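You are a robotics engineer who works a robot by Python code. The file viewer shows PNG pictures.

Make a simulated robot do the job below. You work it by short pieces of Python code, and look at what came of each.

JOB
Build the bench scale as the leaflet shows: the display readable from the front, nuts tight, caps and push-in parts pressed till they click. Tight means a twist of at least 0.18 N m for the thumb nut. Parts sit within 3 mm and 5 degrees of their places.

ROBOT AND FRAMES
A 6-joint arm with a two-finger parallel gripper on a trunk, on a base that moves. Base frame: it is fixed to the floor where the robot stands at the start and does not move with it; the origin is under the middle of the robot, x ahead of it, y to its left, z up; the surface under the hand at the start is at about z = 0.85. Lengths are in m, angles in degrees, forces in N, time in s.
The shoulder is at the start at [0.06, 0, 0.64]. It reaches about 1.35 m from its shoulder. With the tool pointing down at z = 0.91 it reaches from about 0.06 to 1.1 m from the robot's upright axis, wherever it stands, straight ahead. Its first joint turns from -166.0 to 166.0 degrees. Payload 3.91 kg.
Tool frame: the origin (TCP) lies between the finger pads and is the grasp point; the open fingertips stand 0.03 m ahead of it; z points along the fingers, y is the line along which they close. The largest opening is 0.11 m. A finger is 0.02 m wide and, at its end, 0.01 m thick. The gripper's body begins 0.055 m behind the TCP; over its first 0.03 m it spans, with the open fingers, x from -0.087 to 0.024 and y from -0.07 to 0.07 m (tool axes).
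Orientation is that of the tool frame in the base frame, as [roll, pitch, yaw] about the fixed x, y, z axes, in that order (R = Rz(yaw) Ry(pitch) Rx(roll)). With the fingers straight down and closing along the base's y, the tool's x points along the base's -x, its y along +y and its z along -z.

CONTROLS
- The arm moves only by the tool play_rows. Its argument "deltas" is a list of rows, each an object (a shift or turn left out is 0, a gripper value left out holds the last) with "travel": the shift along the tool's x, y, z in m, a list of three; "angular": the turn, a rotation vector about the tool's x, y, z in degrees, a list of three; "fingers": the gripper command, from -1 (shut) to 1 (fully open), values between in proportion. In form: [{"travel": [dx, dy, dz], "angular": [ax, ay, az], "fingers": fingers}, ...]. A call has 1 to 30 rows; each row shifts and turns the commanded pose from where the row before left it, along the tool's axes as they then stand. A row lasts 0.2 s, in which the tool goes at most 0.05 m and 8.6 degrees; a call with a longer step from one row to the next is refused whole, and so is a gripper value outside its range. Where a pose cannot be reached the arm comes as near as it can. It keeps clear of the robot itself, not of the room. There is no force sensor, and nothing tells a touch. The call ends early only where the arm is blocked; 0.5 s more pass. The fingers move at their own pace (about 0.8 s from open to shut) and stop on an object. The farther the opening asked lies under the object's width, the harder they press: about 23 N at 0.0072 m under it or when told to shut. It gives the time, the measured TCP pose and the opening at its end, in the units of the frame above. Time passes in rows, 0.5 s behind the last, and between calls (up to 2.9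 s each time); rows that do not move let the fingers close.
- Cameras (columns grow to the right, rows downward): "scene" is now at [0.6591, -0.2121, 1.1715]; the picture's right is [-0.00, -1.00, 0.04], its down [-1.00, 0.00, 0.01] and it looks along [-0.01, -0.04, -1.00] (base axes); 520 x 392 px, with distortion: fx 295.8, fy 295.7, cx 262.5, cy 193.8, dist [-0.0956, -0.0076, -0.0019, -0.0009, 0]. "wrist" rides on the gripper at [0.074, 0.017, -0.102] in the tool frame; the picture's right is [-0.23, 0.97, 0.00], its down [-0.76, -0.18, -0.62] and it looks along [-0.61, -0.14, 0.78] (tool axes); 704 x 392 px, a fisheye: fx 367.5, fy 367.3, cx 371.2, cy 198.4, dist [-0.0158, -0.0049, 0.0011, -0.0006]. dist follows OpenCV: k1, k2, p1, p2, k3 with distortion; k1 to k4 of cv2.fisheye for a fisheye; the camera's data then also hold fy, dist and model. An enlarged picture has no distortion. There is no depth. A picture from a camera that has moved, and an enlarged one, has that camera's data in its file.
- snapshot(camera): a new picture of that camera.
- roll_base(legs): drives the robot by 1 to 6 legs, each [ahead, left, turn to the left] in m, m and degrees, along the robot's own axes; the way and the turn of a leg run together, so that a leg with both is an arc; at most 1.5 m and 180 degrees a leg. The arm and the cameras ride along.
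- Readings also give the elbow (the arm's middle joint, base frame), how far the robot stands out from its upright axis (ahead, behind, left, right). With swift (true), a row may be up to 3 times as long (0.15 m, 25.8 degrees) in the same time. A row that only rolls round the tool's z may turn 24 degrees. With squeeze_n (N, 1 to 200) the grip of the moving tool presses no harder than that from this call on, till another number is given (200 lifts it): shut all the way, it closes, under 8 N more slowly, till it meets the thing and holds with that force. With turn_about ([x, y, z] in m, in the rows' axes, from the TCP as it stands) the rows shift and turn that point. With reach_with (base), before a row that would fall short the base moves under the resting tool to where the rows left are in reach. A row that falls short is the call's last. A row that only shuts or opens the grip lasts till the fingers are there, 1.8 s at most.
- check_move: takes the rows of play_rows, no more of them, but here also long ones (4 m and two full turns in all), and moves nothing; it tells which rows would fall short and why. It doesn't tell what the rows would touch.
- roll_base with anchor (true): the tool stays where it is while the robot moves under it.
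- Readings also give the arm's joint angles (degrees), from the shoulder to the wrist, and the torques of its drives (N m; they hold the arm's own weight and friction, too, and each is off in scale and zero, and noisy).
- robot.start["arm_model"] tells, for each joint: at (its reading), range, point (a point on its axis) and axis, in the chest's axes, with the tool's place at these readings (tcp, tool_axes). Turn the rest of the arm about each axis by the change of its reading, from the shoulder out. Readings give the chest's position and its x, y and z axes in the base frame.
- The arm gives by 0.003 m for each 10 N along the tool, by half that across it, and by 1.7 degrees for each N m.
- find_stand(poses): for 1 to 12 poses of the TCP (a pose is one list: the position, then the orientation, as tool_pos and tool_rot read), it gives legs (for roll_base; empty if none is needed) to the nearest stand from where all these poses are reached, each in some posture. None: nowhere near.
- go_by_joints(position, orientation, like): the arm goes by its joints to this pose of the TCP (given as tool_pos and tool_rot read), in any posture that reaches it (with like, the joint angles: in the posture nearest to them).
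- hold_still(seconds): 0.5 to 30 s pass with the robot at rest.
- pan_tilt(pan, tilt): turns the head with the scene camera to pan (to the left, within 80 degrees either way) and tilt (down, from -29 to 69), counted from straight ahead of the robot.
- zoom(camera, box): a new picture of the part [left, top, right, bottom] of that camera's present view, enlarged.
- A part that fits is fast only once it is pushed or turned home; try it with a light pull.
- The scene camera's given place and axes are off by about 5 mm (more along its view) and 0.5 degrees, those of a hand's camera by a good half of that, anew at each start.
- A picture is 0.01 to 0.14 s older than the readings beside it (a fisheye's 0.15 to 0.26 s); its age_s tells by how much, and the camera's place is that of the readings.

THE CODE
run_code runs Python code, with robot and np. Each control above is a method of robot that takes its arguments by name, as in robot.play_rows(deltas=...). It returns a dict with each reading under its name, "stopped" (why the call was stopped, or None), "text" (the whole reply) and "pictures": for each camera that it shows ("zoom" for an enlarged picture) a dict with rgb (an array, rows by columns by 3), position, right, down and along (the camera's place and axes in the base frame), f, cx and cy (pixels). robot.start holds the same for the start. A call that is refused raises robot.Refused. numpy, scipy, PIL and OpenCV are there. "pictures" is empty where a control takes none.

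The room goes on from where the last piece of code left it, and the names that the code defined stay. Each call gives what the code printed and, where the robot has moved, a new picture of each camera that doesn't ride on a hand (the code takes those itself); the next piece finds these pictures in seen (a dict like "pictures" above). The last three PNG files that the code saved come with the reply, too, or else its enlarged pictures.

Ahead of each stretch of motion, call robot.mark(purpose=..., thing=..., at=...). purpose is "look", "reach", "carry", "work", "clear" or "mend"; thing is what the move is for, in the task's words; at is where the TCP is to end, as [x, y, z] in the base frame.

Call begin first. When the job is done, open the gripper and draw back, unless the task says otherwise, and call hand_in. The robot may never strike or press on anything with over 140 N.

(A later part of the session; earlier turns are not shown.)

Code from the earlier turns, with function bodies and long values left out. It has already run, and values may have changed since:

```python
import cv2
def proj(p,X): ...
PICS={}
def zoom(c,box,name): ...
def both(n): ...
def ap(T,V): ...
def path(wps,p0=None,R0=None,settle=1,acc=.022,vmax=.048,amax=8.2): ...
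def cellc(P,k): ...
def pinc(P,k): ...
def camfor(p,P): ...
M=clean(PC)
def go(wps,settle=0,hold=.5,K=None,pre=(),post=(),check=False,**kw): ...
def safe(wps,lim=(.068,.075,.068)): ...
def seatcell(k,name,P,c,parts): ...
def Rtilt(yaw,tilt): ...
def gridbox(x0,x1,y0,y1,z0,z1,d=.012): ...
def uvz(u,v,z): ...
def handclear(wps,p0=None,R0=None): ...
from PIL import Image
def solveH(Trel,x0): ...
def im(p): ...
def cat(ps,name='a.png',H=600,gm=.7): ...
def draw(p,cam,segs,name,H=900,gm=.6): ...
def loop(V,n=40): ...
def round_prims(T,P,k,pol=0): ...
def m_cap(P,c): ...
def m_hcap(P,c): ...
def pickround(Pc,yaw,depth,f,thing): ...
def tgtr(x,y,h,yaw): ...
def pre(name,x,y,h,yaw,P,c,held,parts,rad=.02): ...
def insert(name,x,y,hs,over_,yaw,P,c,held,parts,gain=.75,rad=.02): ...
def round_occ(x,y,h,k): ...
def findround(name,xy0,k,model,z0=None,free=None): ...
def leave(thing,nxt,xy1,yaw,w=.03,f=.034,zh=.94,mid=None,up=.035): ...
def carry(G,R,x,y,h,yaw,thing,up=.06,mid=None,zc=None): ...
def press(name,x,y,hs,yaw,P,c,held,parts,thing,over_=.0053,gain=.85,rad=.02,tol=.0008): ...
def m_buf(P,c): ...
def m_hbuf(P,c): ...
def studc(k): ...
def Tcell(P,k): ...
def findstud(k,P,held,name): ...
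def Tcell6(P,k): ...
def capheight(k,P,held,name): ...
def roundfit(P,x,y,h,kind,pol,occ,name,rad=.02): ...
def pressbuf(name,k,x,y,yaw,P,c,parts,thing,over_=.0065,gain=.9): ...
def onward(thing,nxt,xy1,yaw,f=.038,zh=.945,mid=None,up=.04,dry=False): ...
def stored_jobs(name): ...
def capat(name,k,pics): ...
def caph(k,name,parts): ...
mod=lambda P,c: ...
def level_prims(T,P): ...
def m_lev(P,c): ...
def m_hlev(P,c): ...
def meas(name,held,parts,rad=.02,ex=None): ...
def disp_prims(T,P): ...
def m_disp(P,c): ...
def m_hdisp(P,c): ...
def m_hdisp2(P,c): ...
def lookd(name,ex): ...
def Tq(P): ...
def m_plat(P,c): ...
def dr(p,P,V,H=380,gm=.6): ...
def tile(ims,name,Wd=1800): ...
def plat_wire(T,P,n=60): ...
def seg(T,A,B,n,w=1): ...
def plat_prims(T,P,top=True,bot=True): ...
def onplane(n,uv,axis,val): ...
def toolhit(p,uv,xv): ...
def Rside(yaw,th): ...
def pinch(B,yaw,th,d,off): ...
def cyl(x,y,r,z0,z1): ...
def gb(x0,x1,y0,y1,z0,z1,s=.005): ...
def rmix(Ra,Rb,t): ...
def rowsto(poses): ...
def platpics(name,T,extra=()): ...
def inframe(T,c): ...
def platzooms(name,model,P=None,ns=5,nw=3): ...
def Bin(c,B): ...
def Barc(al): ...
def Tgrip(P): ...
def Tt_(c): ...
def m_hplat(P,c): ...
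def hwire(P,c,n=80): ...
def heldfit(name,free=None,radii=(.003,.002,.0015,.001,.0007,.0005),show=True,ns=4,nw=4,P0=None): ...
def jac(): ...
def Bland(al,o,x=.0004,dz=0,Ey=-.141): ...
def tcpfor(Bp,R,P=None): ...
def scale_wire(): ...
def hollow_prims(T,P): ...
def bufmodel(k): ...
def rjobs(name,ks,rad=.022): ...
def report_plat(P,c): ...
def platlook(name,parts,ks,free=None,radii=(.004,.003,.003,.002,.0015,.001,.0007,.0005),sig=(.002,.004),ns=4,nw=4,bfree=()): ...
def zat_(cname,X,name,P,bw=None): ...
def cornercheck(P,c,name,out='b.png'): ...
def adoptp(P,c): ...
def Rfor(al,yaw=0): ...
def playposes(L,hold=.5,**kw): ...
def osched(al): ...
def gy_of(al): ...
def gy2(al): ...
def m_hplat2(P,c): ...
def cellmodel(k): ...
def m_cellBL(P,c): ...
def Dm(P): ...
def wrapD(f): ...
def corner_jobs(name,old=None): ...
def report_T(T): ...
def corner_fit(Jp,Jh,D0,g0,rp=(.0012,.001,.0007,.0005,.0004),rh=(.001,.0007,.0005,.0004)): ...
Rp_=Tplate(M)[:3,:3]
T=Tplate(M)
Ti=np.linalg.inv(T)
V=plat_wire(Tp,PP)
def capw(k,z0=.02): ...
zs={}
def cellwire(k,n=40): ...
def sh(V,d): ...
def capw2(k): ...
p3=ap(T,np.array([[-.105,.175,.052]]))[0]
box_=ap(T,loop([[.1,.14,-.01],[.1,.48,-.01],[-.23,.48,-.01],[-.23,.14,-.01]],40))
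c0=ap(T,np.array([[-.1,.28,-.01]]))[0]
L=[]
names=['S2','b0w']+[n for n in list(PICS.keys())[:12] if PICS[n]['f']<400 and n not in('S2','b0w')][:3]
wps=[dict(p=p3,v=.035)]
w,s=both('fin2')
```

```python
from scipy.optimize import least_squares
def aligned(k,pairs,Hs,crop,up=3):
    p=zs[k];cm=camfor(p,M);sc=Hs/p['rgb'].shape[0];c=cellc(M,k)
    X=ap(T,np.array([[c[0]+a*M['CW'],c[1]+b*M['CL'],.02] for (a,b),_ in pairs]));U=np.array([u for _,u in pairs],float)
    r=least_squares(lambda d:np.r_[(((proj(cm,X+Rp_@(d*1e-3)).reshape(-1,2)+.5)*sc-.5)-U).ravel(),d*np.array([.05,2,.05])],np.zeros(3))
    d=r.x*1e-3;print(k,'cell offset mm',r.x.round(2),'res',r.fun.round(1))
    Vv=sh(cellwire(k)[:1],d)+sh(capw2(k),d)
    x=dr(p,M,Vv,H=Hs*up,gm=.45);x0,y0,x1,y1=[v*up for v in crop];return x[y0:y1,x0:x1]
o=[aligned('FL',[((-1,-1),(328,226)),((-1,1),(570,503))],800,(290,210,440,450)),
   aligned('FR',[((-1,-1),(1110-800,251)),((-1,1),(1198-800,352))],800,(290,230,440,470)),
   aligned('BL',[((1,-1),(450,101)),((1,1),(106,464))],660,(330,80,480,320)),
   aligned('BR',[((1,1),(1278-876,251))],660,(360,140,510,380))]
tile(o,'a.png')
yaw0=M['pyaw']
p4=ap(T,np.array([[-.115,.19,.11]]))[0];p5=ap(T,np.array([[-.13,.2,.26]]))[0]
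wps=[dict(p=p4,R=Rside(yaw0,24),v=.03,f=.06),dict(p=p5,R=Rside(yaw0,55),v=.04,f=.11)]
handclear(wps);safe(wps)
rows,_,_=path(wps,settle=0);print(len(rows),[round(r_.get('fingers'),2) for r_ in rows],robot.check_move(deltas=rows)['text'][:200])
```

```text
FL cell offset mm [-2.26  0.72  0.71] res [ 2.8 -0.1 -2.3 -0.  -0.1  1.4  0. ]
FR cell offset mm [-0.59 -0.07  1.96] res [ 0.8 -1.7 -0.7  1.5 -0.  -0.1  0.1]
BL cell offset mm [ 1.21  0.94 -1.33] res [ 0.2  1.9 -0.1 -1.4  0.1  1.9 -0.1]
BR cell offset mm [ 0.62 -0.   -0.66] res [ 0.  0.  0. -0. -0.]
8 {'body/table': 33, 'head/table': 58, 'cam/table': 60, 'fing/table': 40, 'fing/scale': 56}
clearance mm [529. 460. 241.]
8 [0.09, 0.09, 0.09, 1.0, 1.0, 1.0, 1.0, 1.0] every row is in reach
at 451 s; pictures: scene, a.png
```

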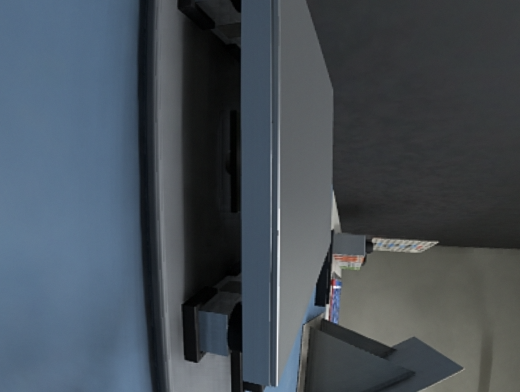

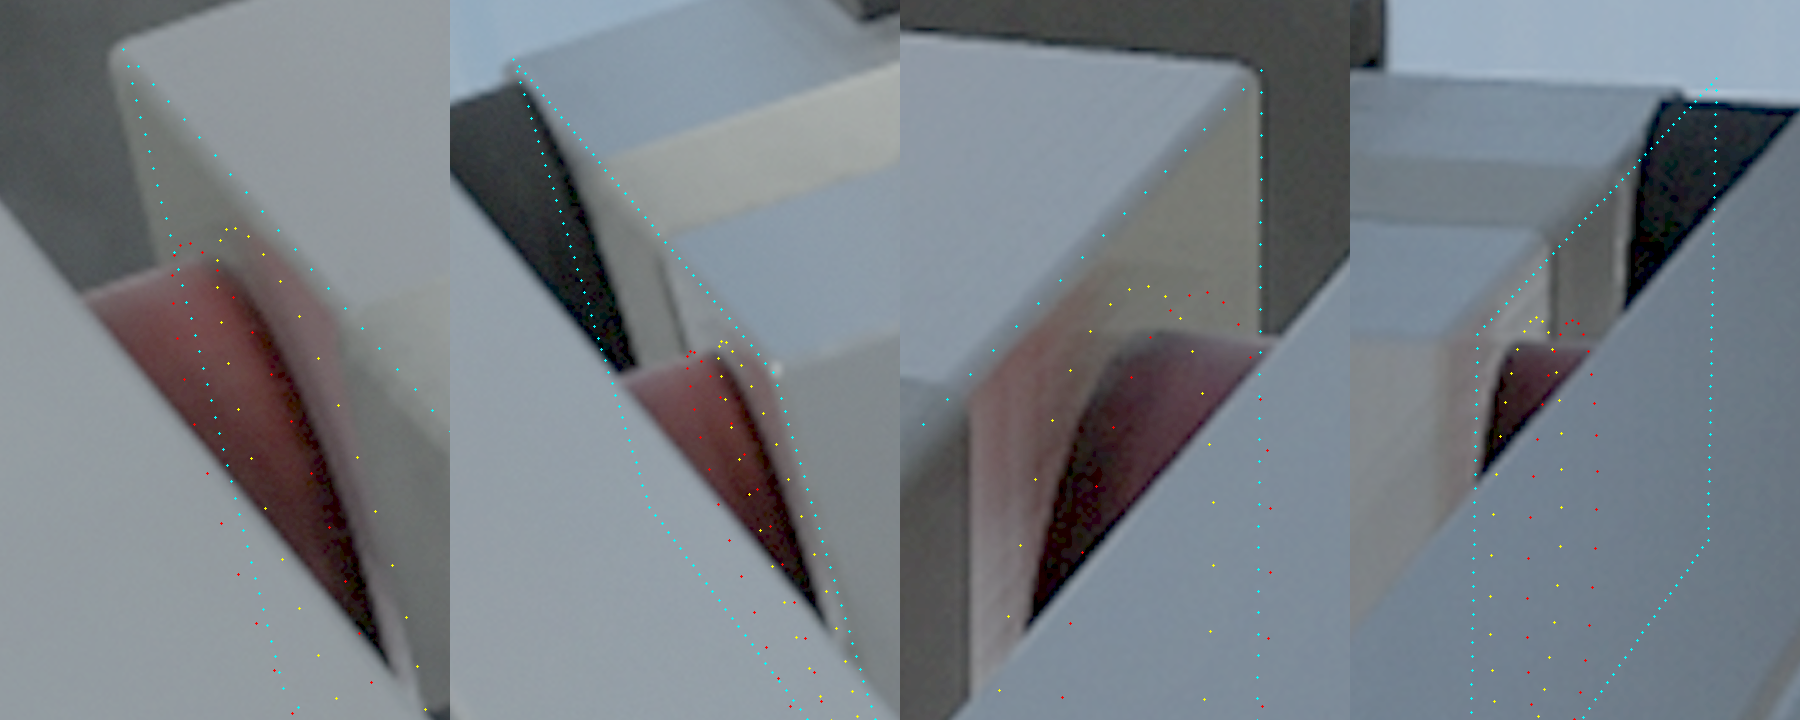

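```python
def wallwire(k,n=25):
    c=cellc(M,k);a,b,g,h=M['chx_'],M['chy_'],M['cgap'],M['wh'];t=M['wt'];o=[]
    for sy in(1,-1):
        o.append((ap(T,loop([[c[0]+a,c[1]+sy*g,h],[c[0]+a,c[1]+sy*b,h],[c[0]-a,c[1]+sy*b,h],[c[0]-a,c[1]+sy*g,h],[c[0]-a+t,c[1]+sy*g,h],[c[0]-a+t,c[1]+sy*(b-t),h],[c[0]+a-t,c[1]+sy*(b-t),h],[c[0]+a-t,c[1]+sy*g,h]],n)),(0,255,0)))
        for sx in(1,-1):
            for y in(g,b): o.append((ap(T,np.c_[np.full(8,c[0]+sx*a),np.full(8,c[1]+sy*y),np.linspace(0,h,8)]),(0,255,0)))
    return o
A=dr(zs['BL'],M,wallwire('BL')+capw2('BL'),H=392*3,gm=.45)[:700,:950]
B=dr(zs['FL'],M,wallwire('FL')+capw2('FL'),H=1200,gm=.55)[100:800,380:1200]
tile([A,B],'a.png');print(zs['FL']['rgb'].shape)
```

```text
(704, 704, 3)
at 451 s; pictures: a.png
```

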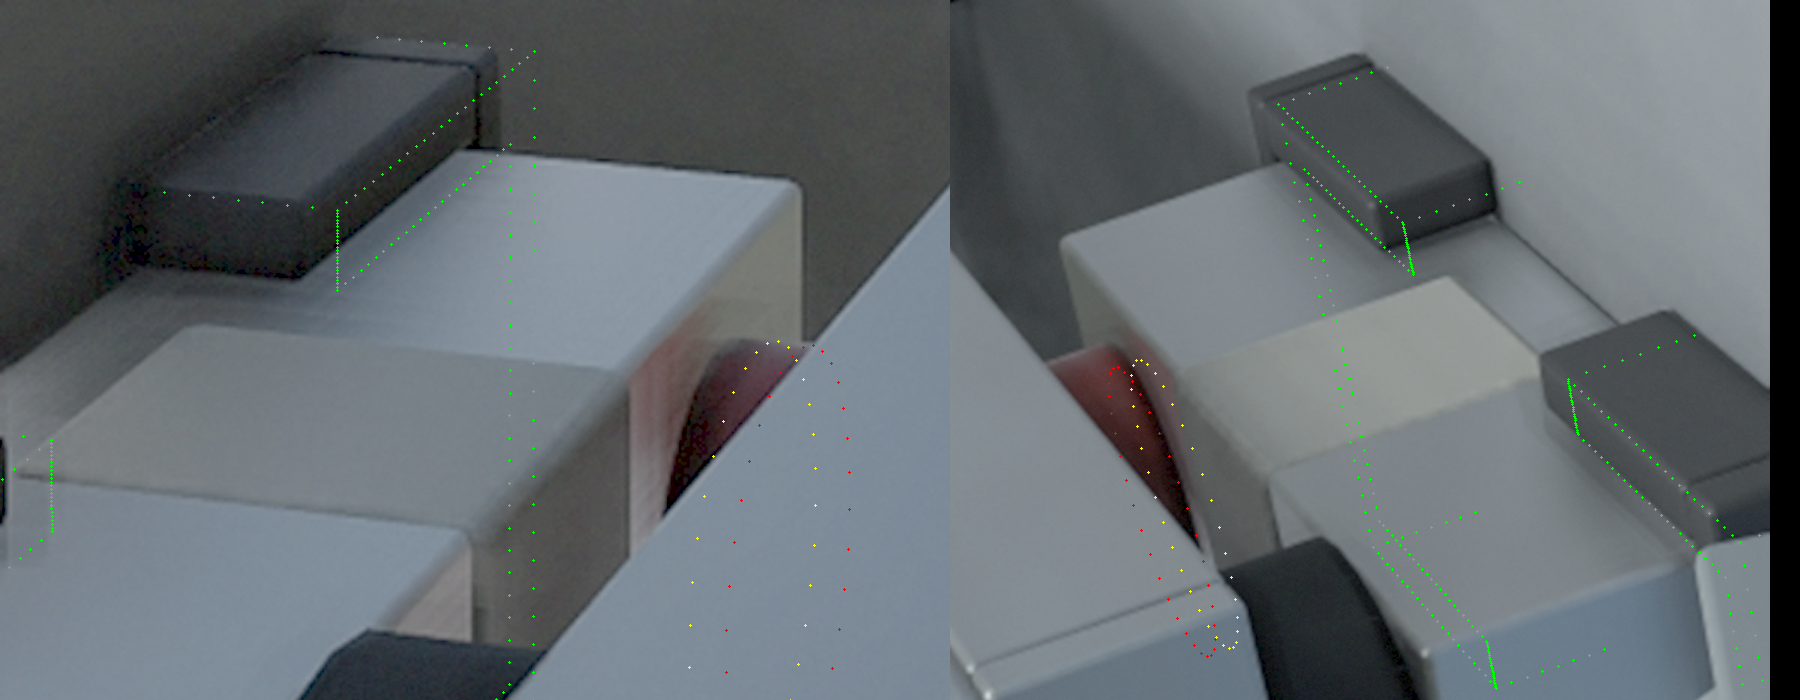

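```python
robot.mark(purpose='clear',thing='bench scale',at=[float(v) for v in p5])
go(wps,hold=.5)
w,s=both('fin3')
tile([dr(w,M,V,H=520,gm=.7),dr(s,M,V,H=520,gm=.7)],'a.png')
cat([w,s],'b.png',H=560)
print([n for n in PICS if n.startswith('L') or 'leaf' in n.lower()])
```

```text
t 453.8 rows 8 cmd [0.6173 0.0854 1.1199] yaw 4.1 read-cmd mm [ 1.7 -0.4  0.9] deg [ 0.31 -0.08 -0.24] w 0.1103 q [-13.9, -13.7, 0.0, 101.8, -34.3, 97.0, 7.0] tq [0.44, -9.31, -0.48, -19.85, -0.95, 0.09, 0.09]
['L_225_5', 'L_225_60', 'L_225_115', 'L_225_170', 'L_225_225', 'L_280_5', 'L_280_60', 'L_280_115', 'L_280_170', 'L_280_225', 'L_335_5', 'L_335_60', 'L_335_115', 'L_335_170', 'L_335_225', 'L_390_5', 'L_390_60', 'L_390_115', 'L_390_170', 'L_390_225', 'L_445_5', 'L_445_60', 'L_445_115', 'L_445_170', 'L_445_225']
at 454 s; pictures: scene, a.png, b.png
```

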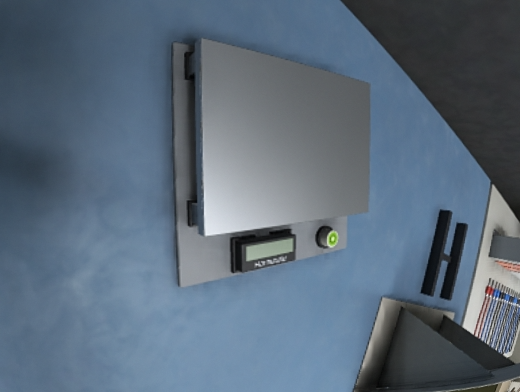

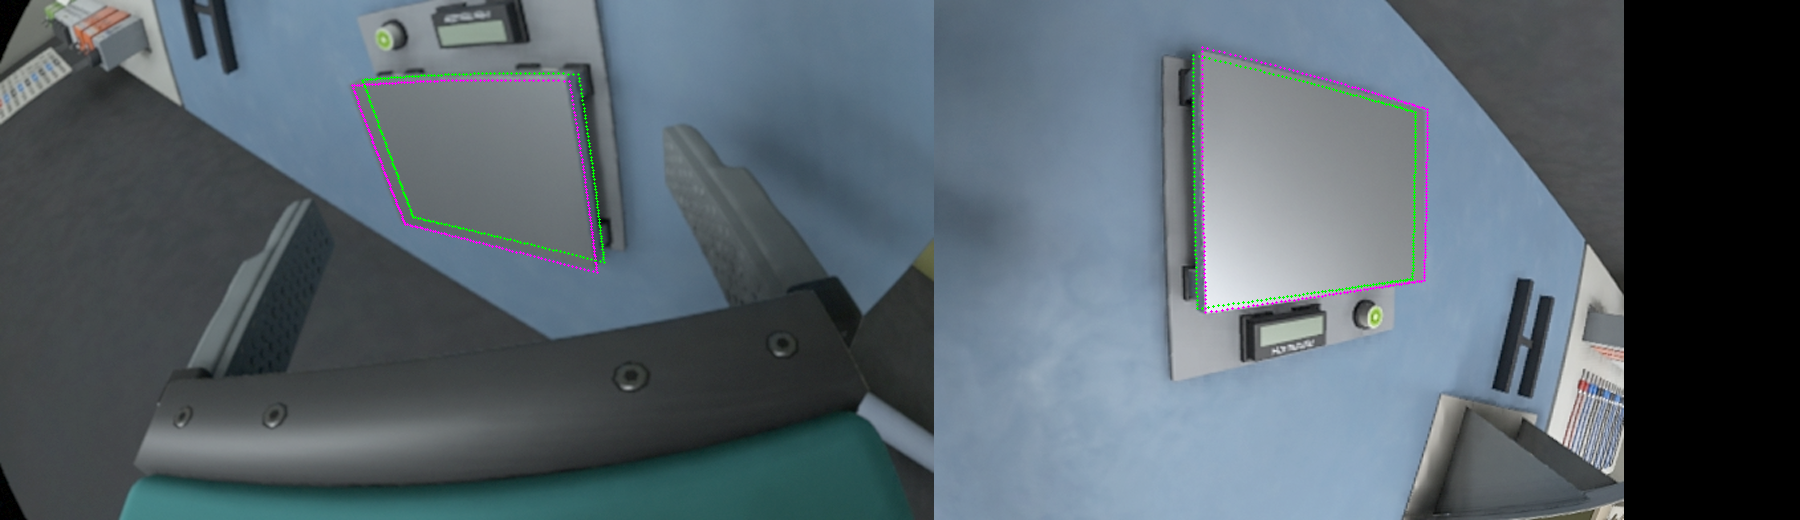

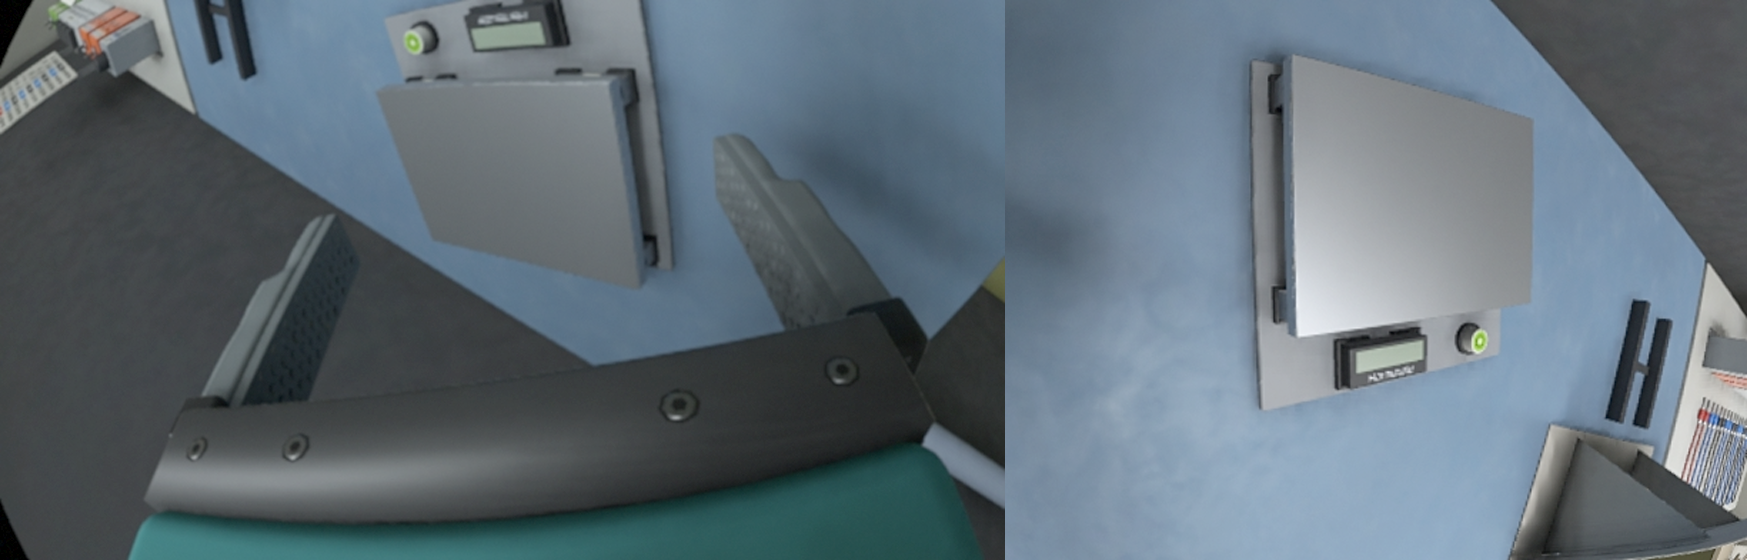

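```python
z=zoom('scene',[205,200,365,300],'finD')
xs=[225,280,335,390,445];ys=[5,60,115,170,225]
print(PICS['L_225_5']['rgb'].shape)
# mosaic of the leaflet zooms on one virtual camera
ref=PICS['L_335_115'];Wv,Hv=1500,1500;fv=ref['f']*0.62
uu,vv=np.meshgrid(np.arange(Wv)-Wv/2,np.arange(Hv)-Hv/2)
D=uu[...,None]*np.array(ref['right'])+vv[...,None]*np.array(ref['down'])+fv*np.array(ref['along'])
out=np.zeros((Hv,Wv,3),np.uint8)
for x in xs:
    for y in ys:
        p=PICS['L_%d_%d'%(x,y)];zc=D@np.array(p['along']);mx=(p['f']*(D@np.array(p['right']))/zc+p['cx']).astype(np.float32);my=(p['f']*(D@np.array(p['down']))/zc+p['cy']).astype(np.float32)
        h_,w_=p['rgb'].shape[:2];ok=(mx>=0)&(mx<w_-1)&(my>=0)&(my<h_-1)
        out[ok]=cv2.remap(p['rgb'],mx,my,cv2.INTER_LINEAR)[ok]
Image.fromarray(out).save('a.png')
cat([z],'b.png',H=600)
# the platter's rest: first picture against the last
Tq0=Tq(M);Vq=plat_wire(Tq0,M)
tile([dr(PICS['S1'],M,Vq,H=600),dr(s,M,Vq,H=600)],'c.png')
```

```text
(704, 704, 3)
at 454 s; pictures: a.png, b.png, c.png
```

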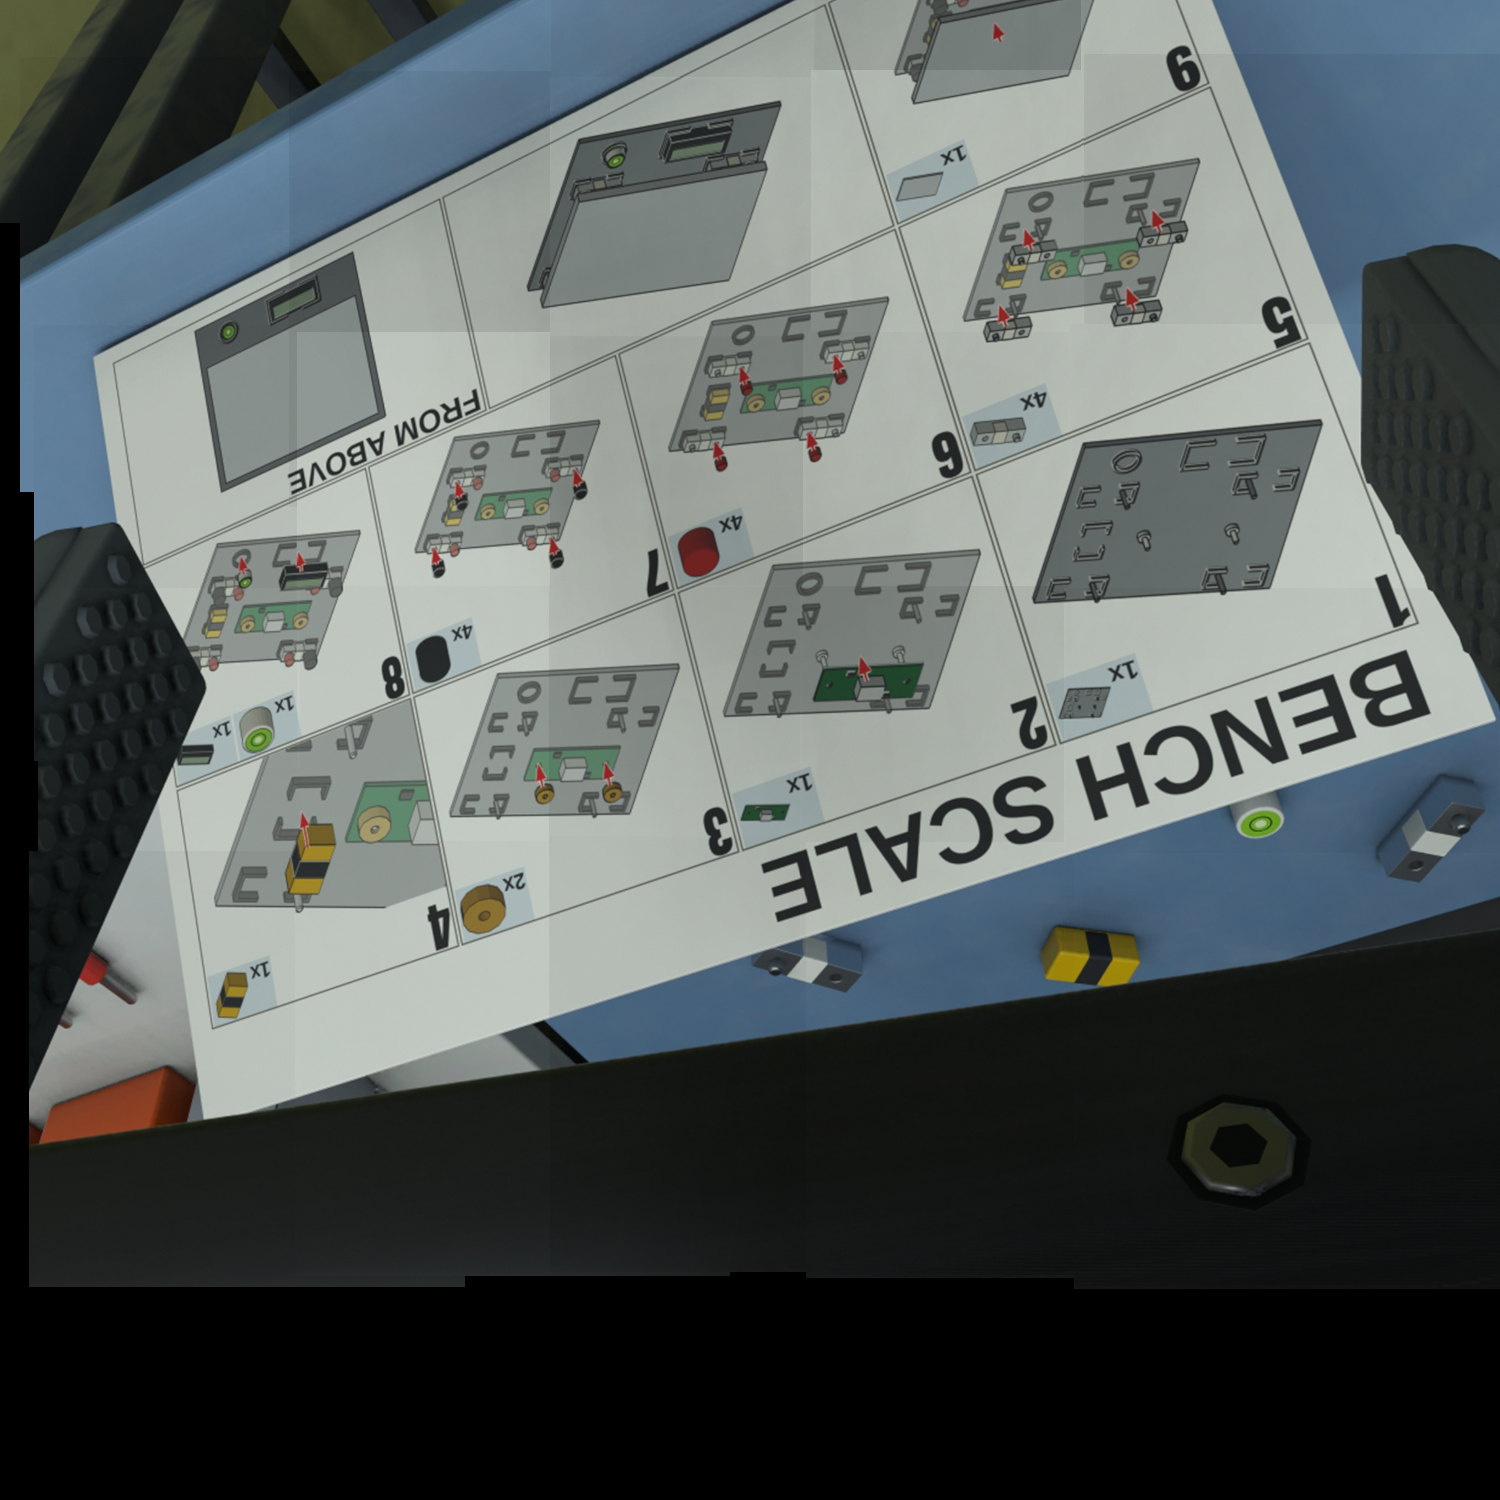

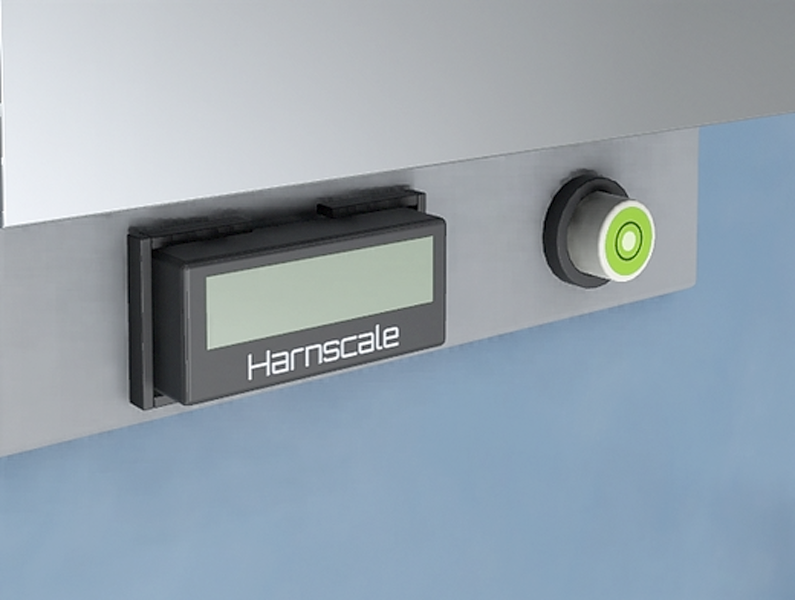

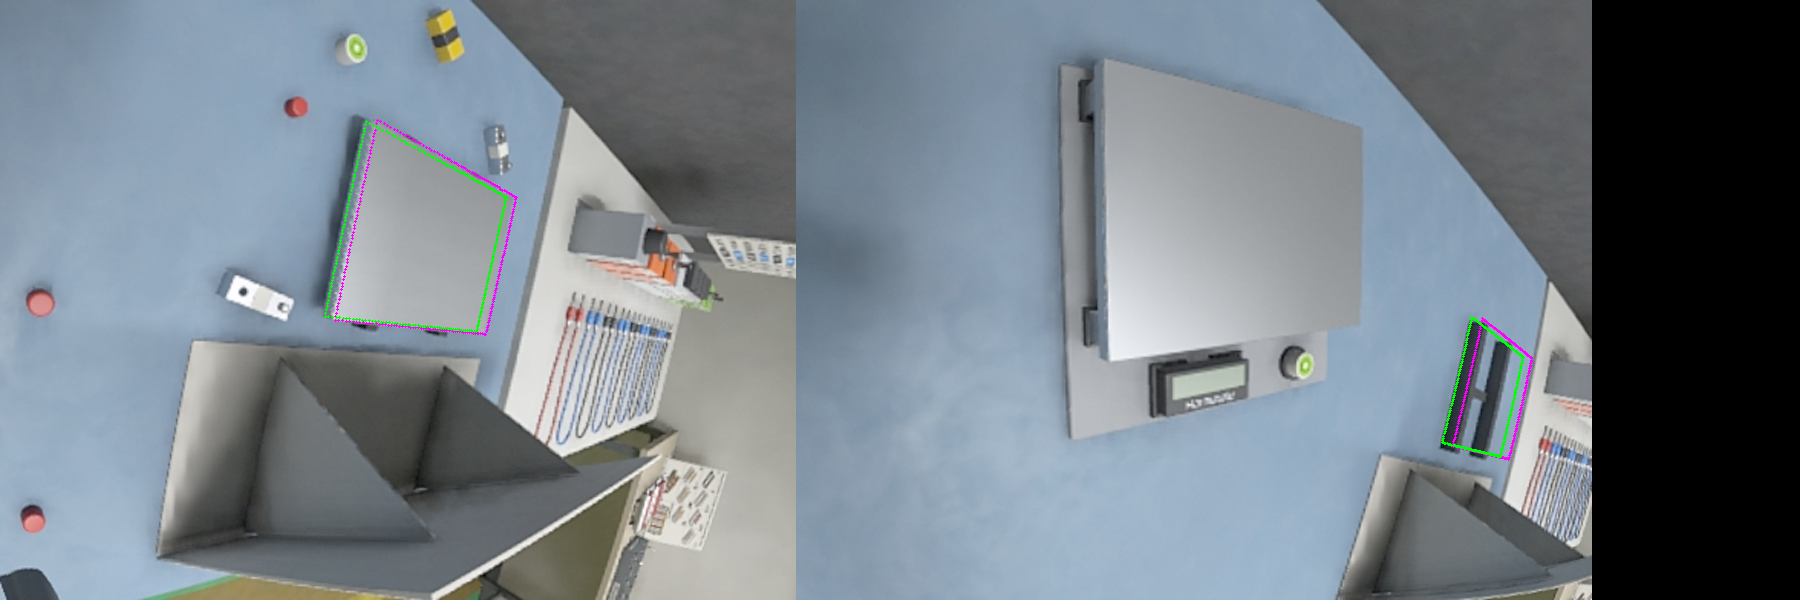

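Request:
hand_in()

```text
Handed in.
```

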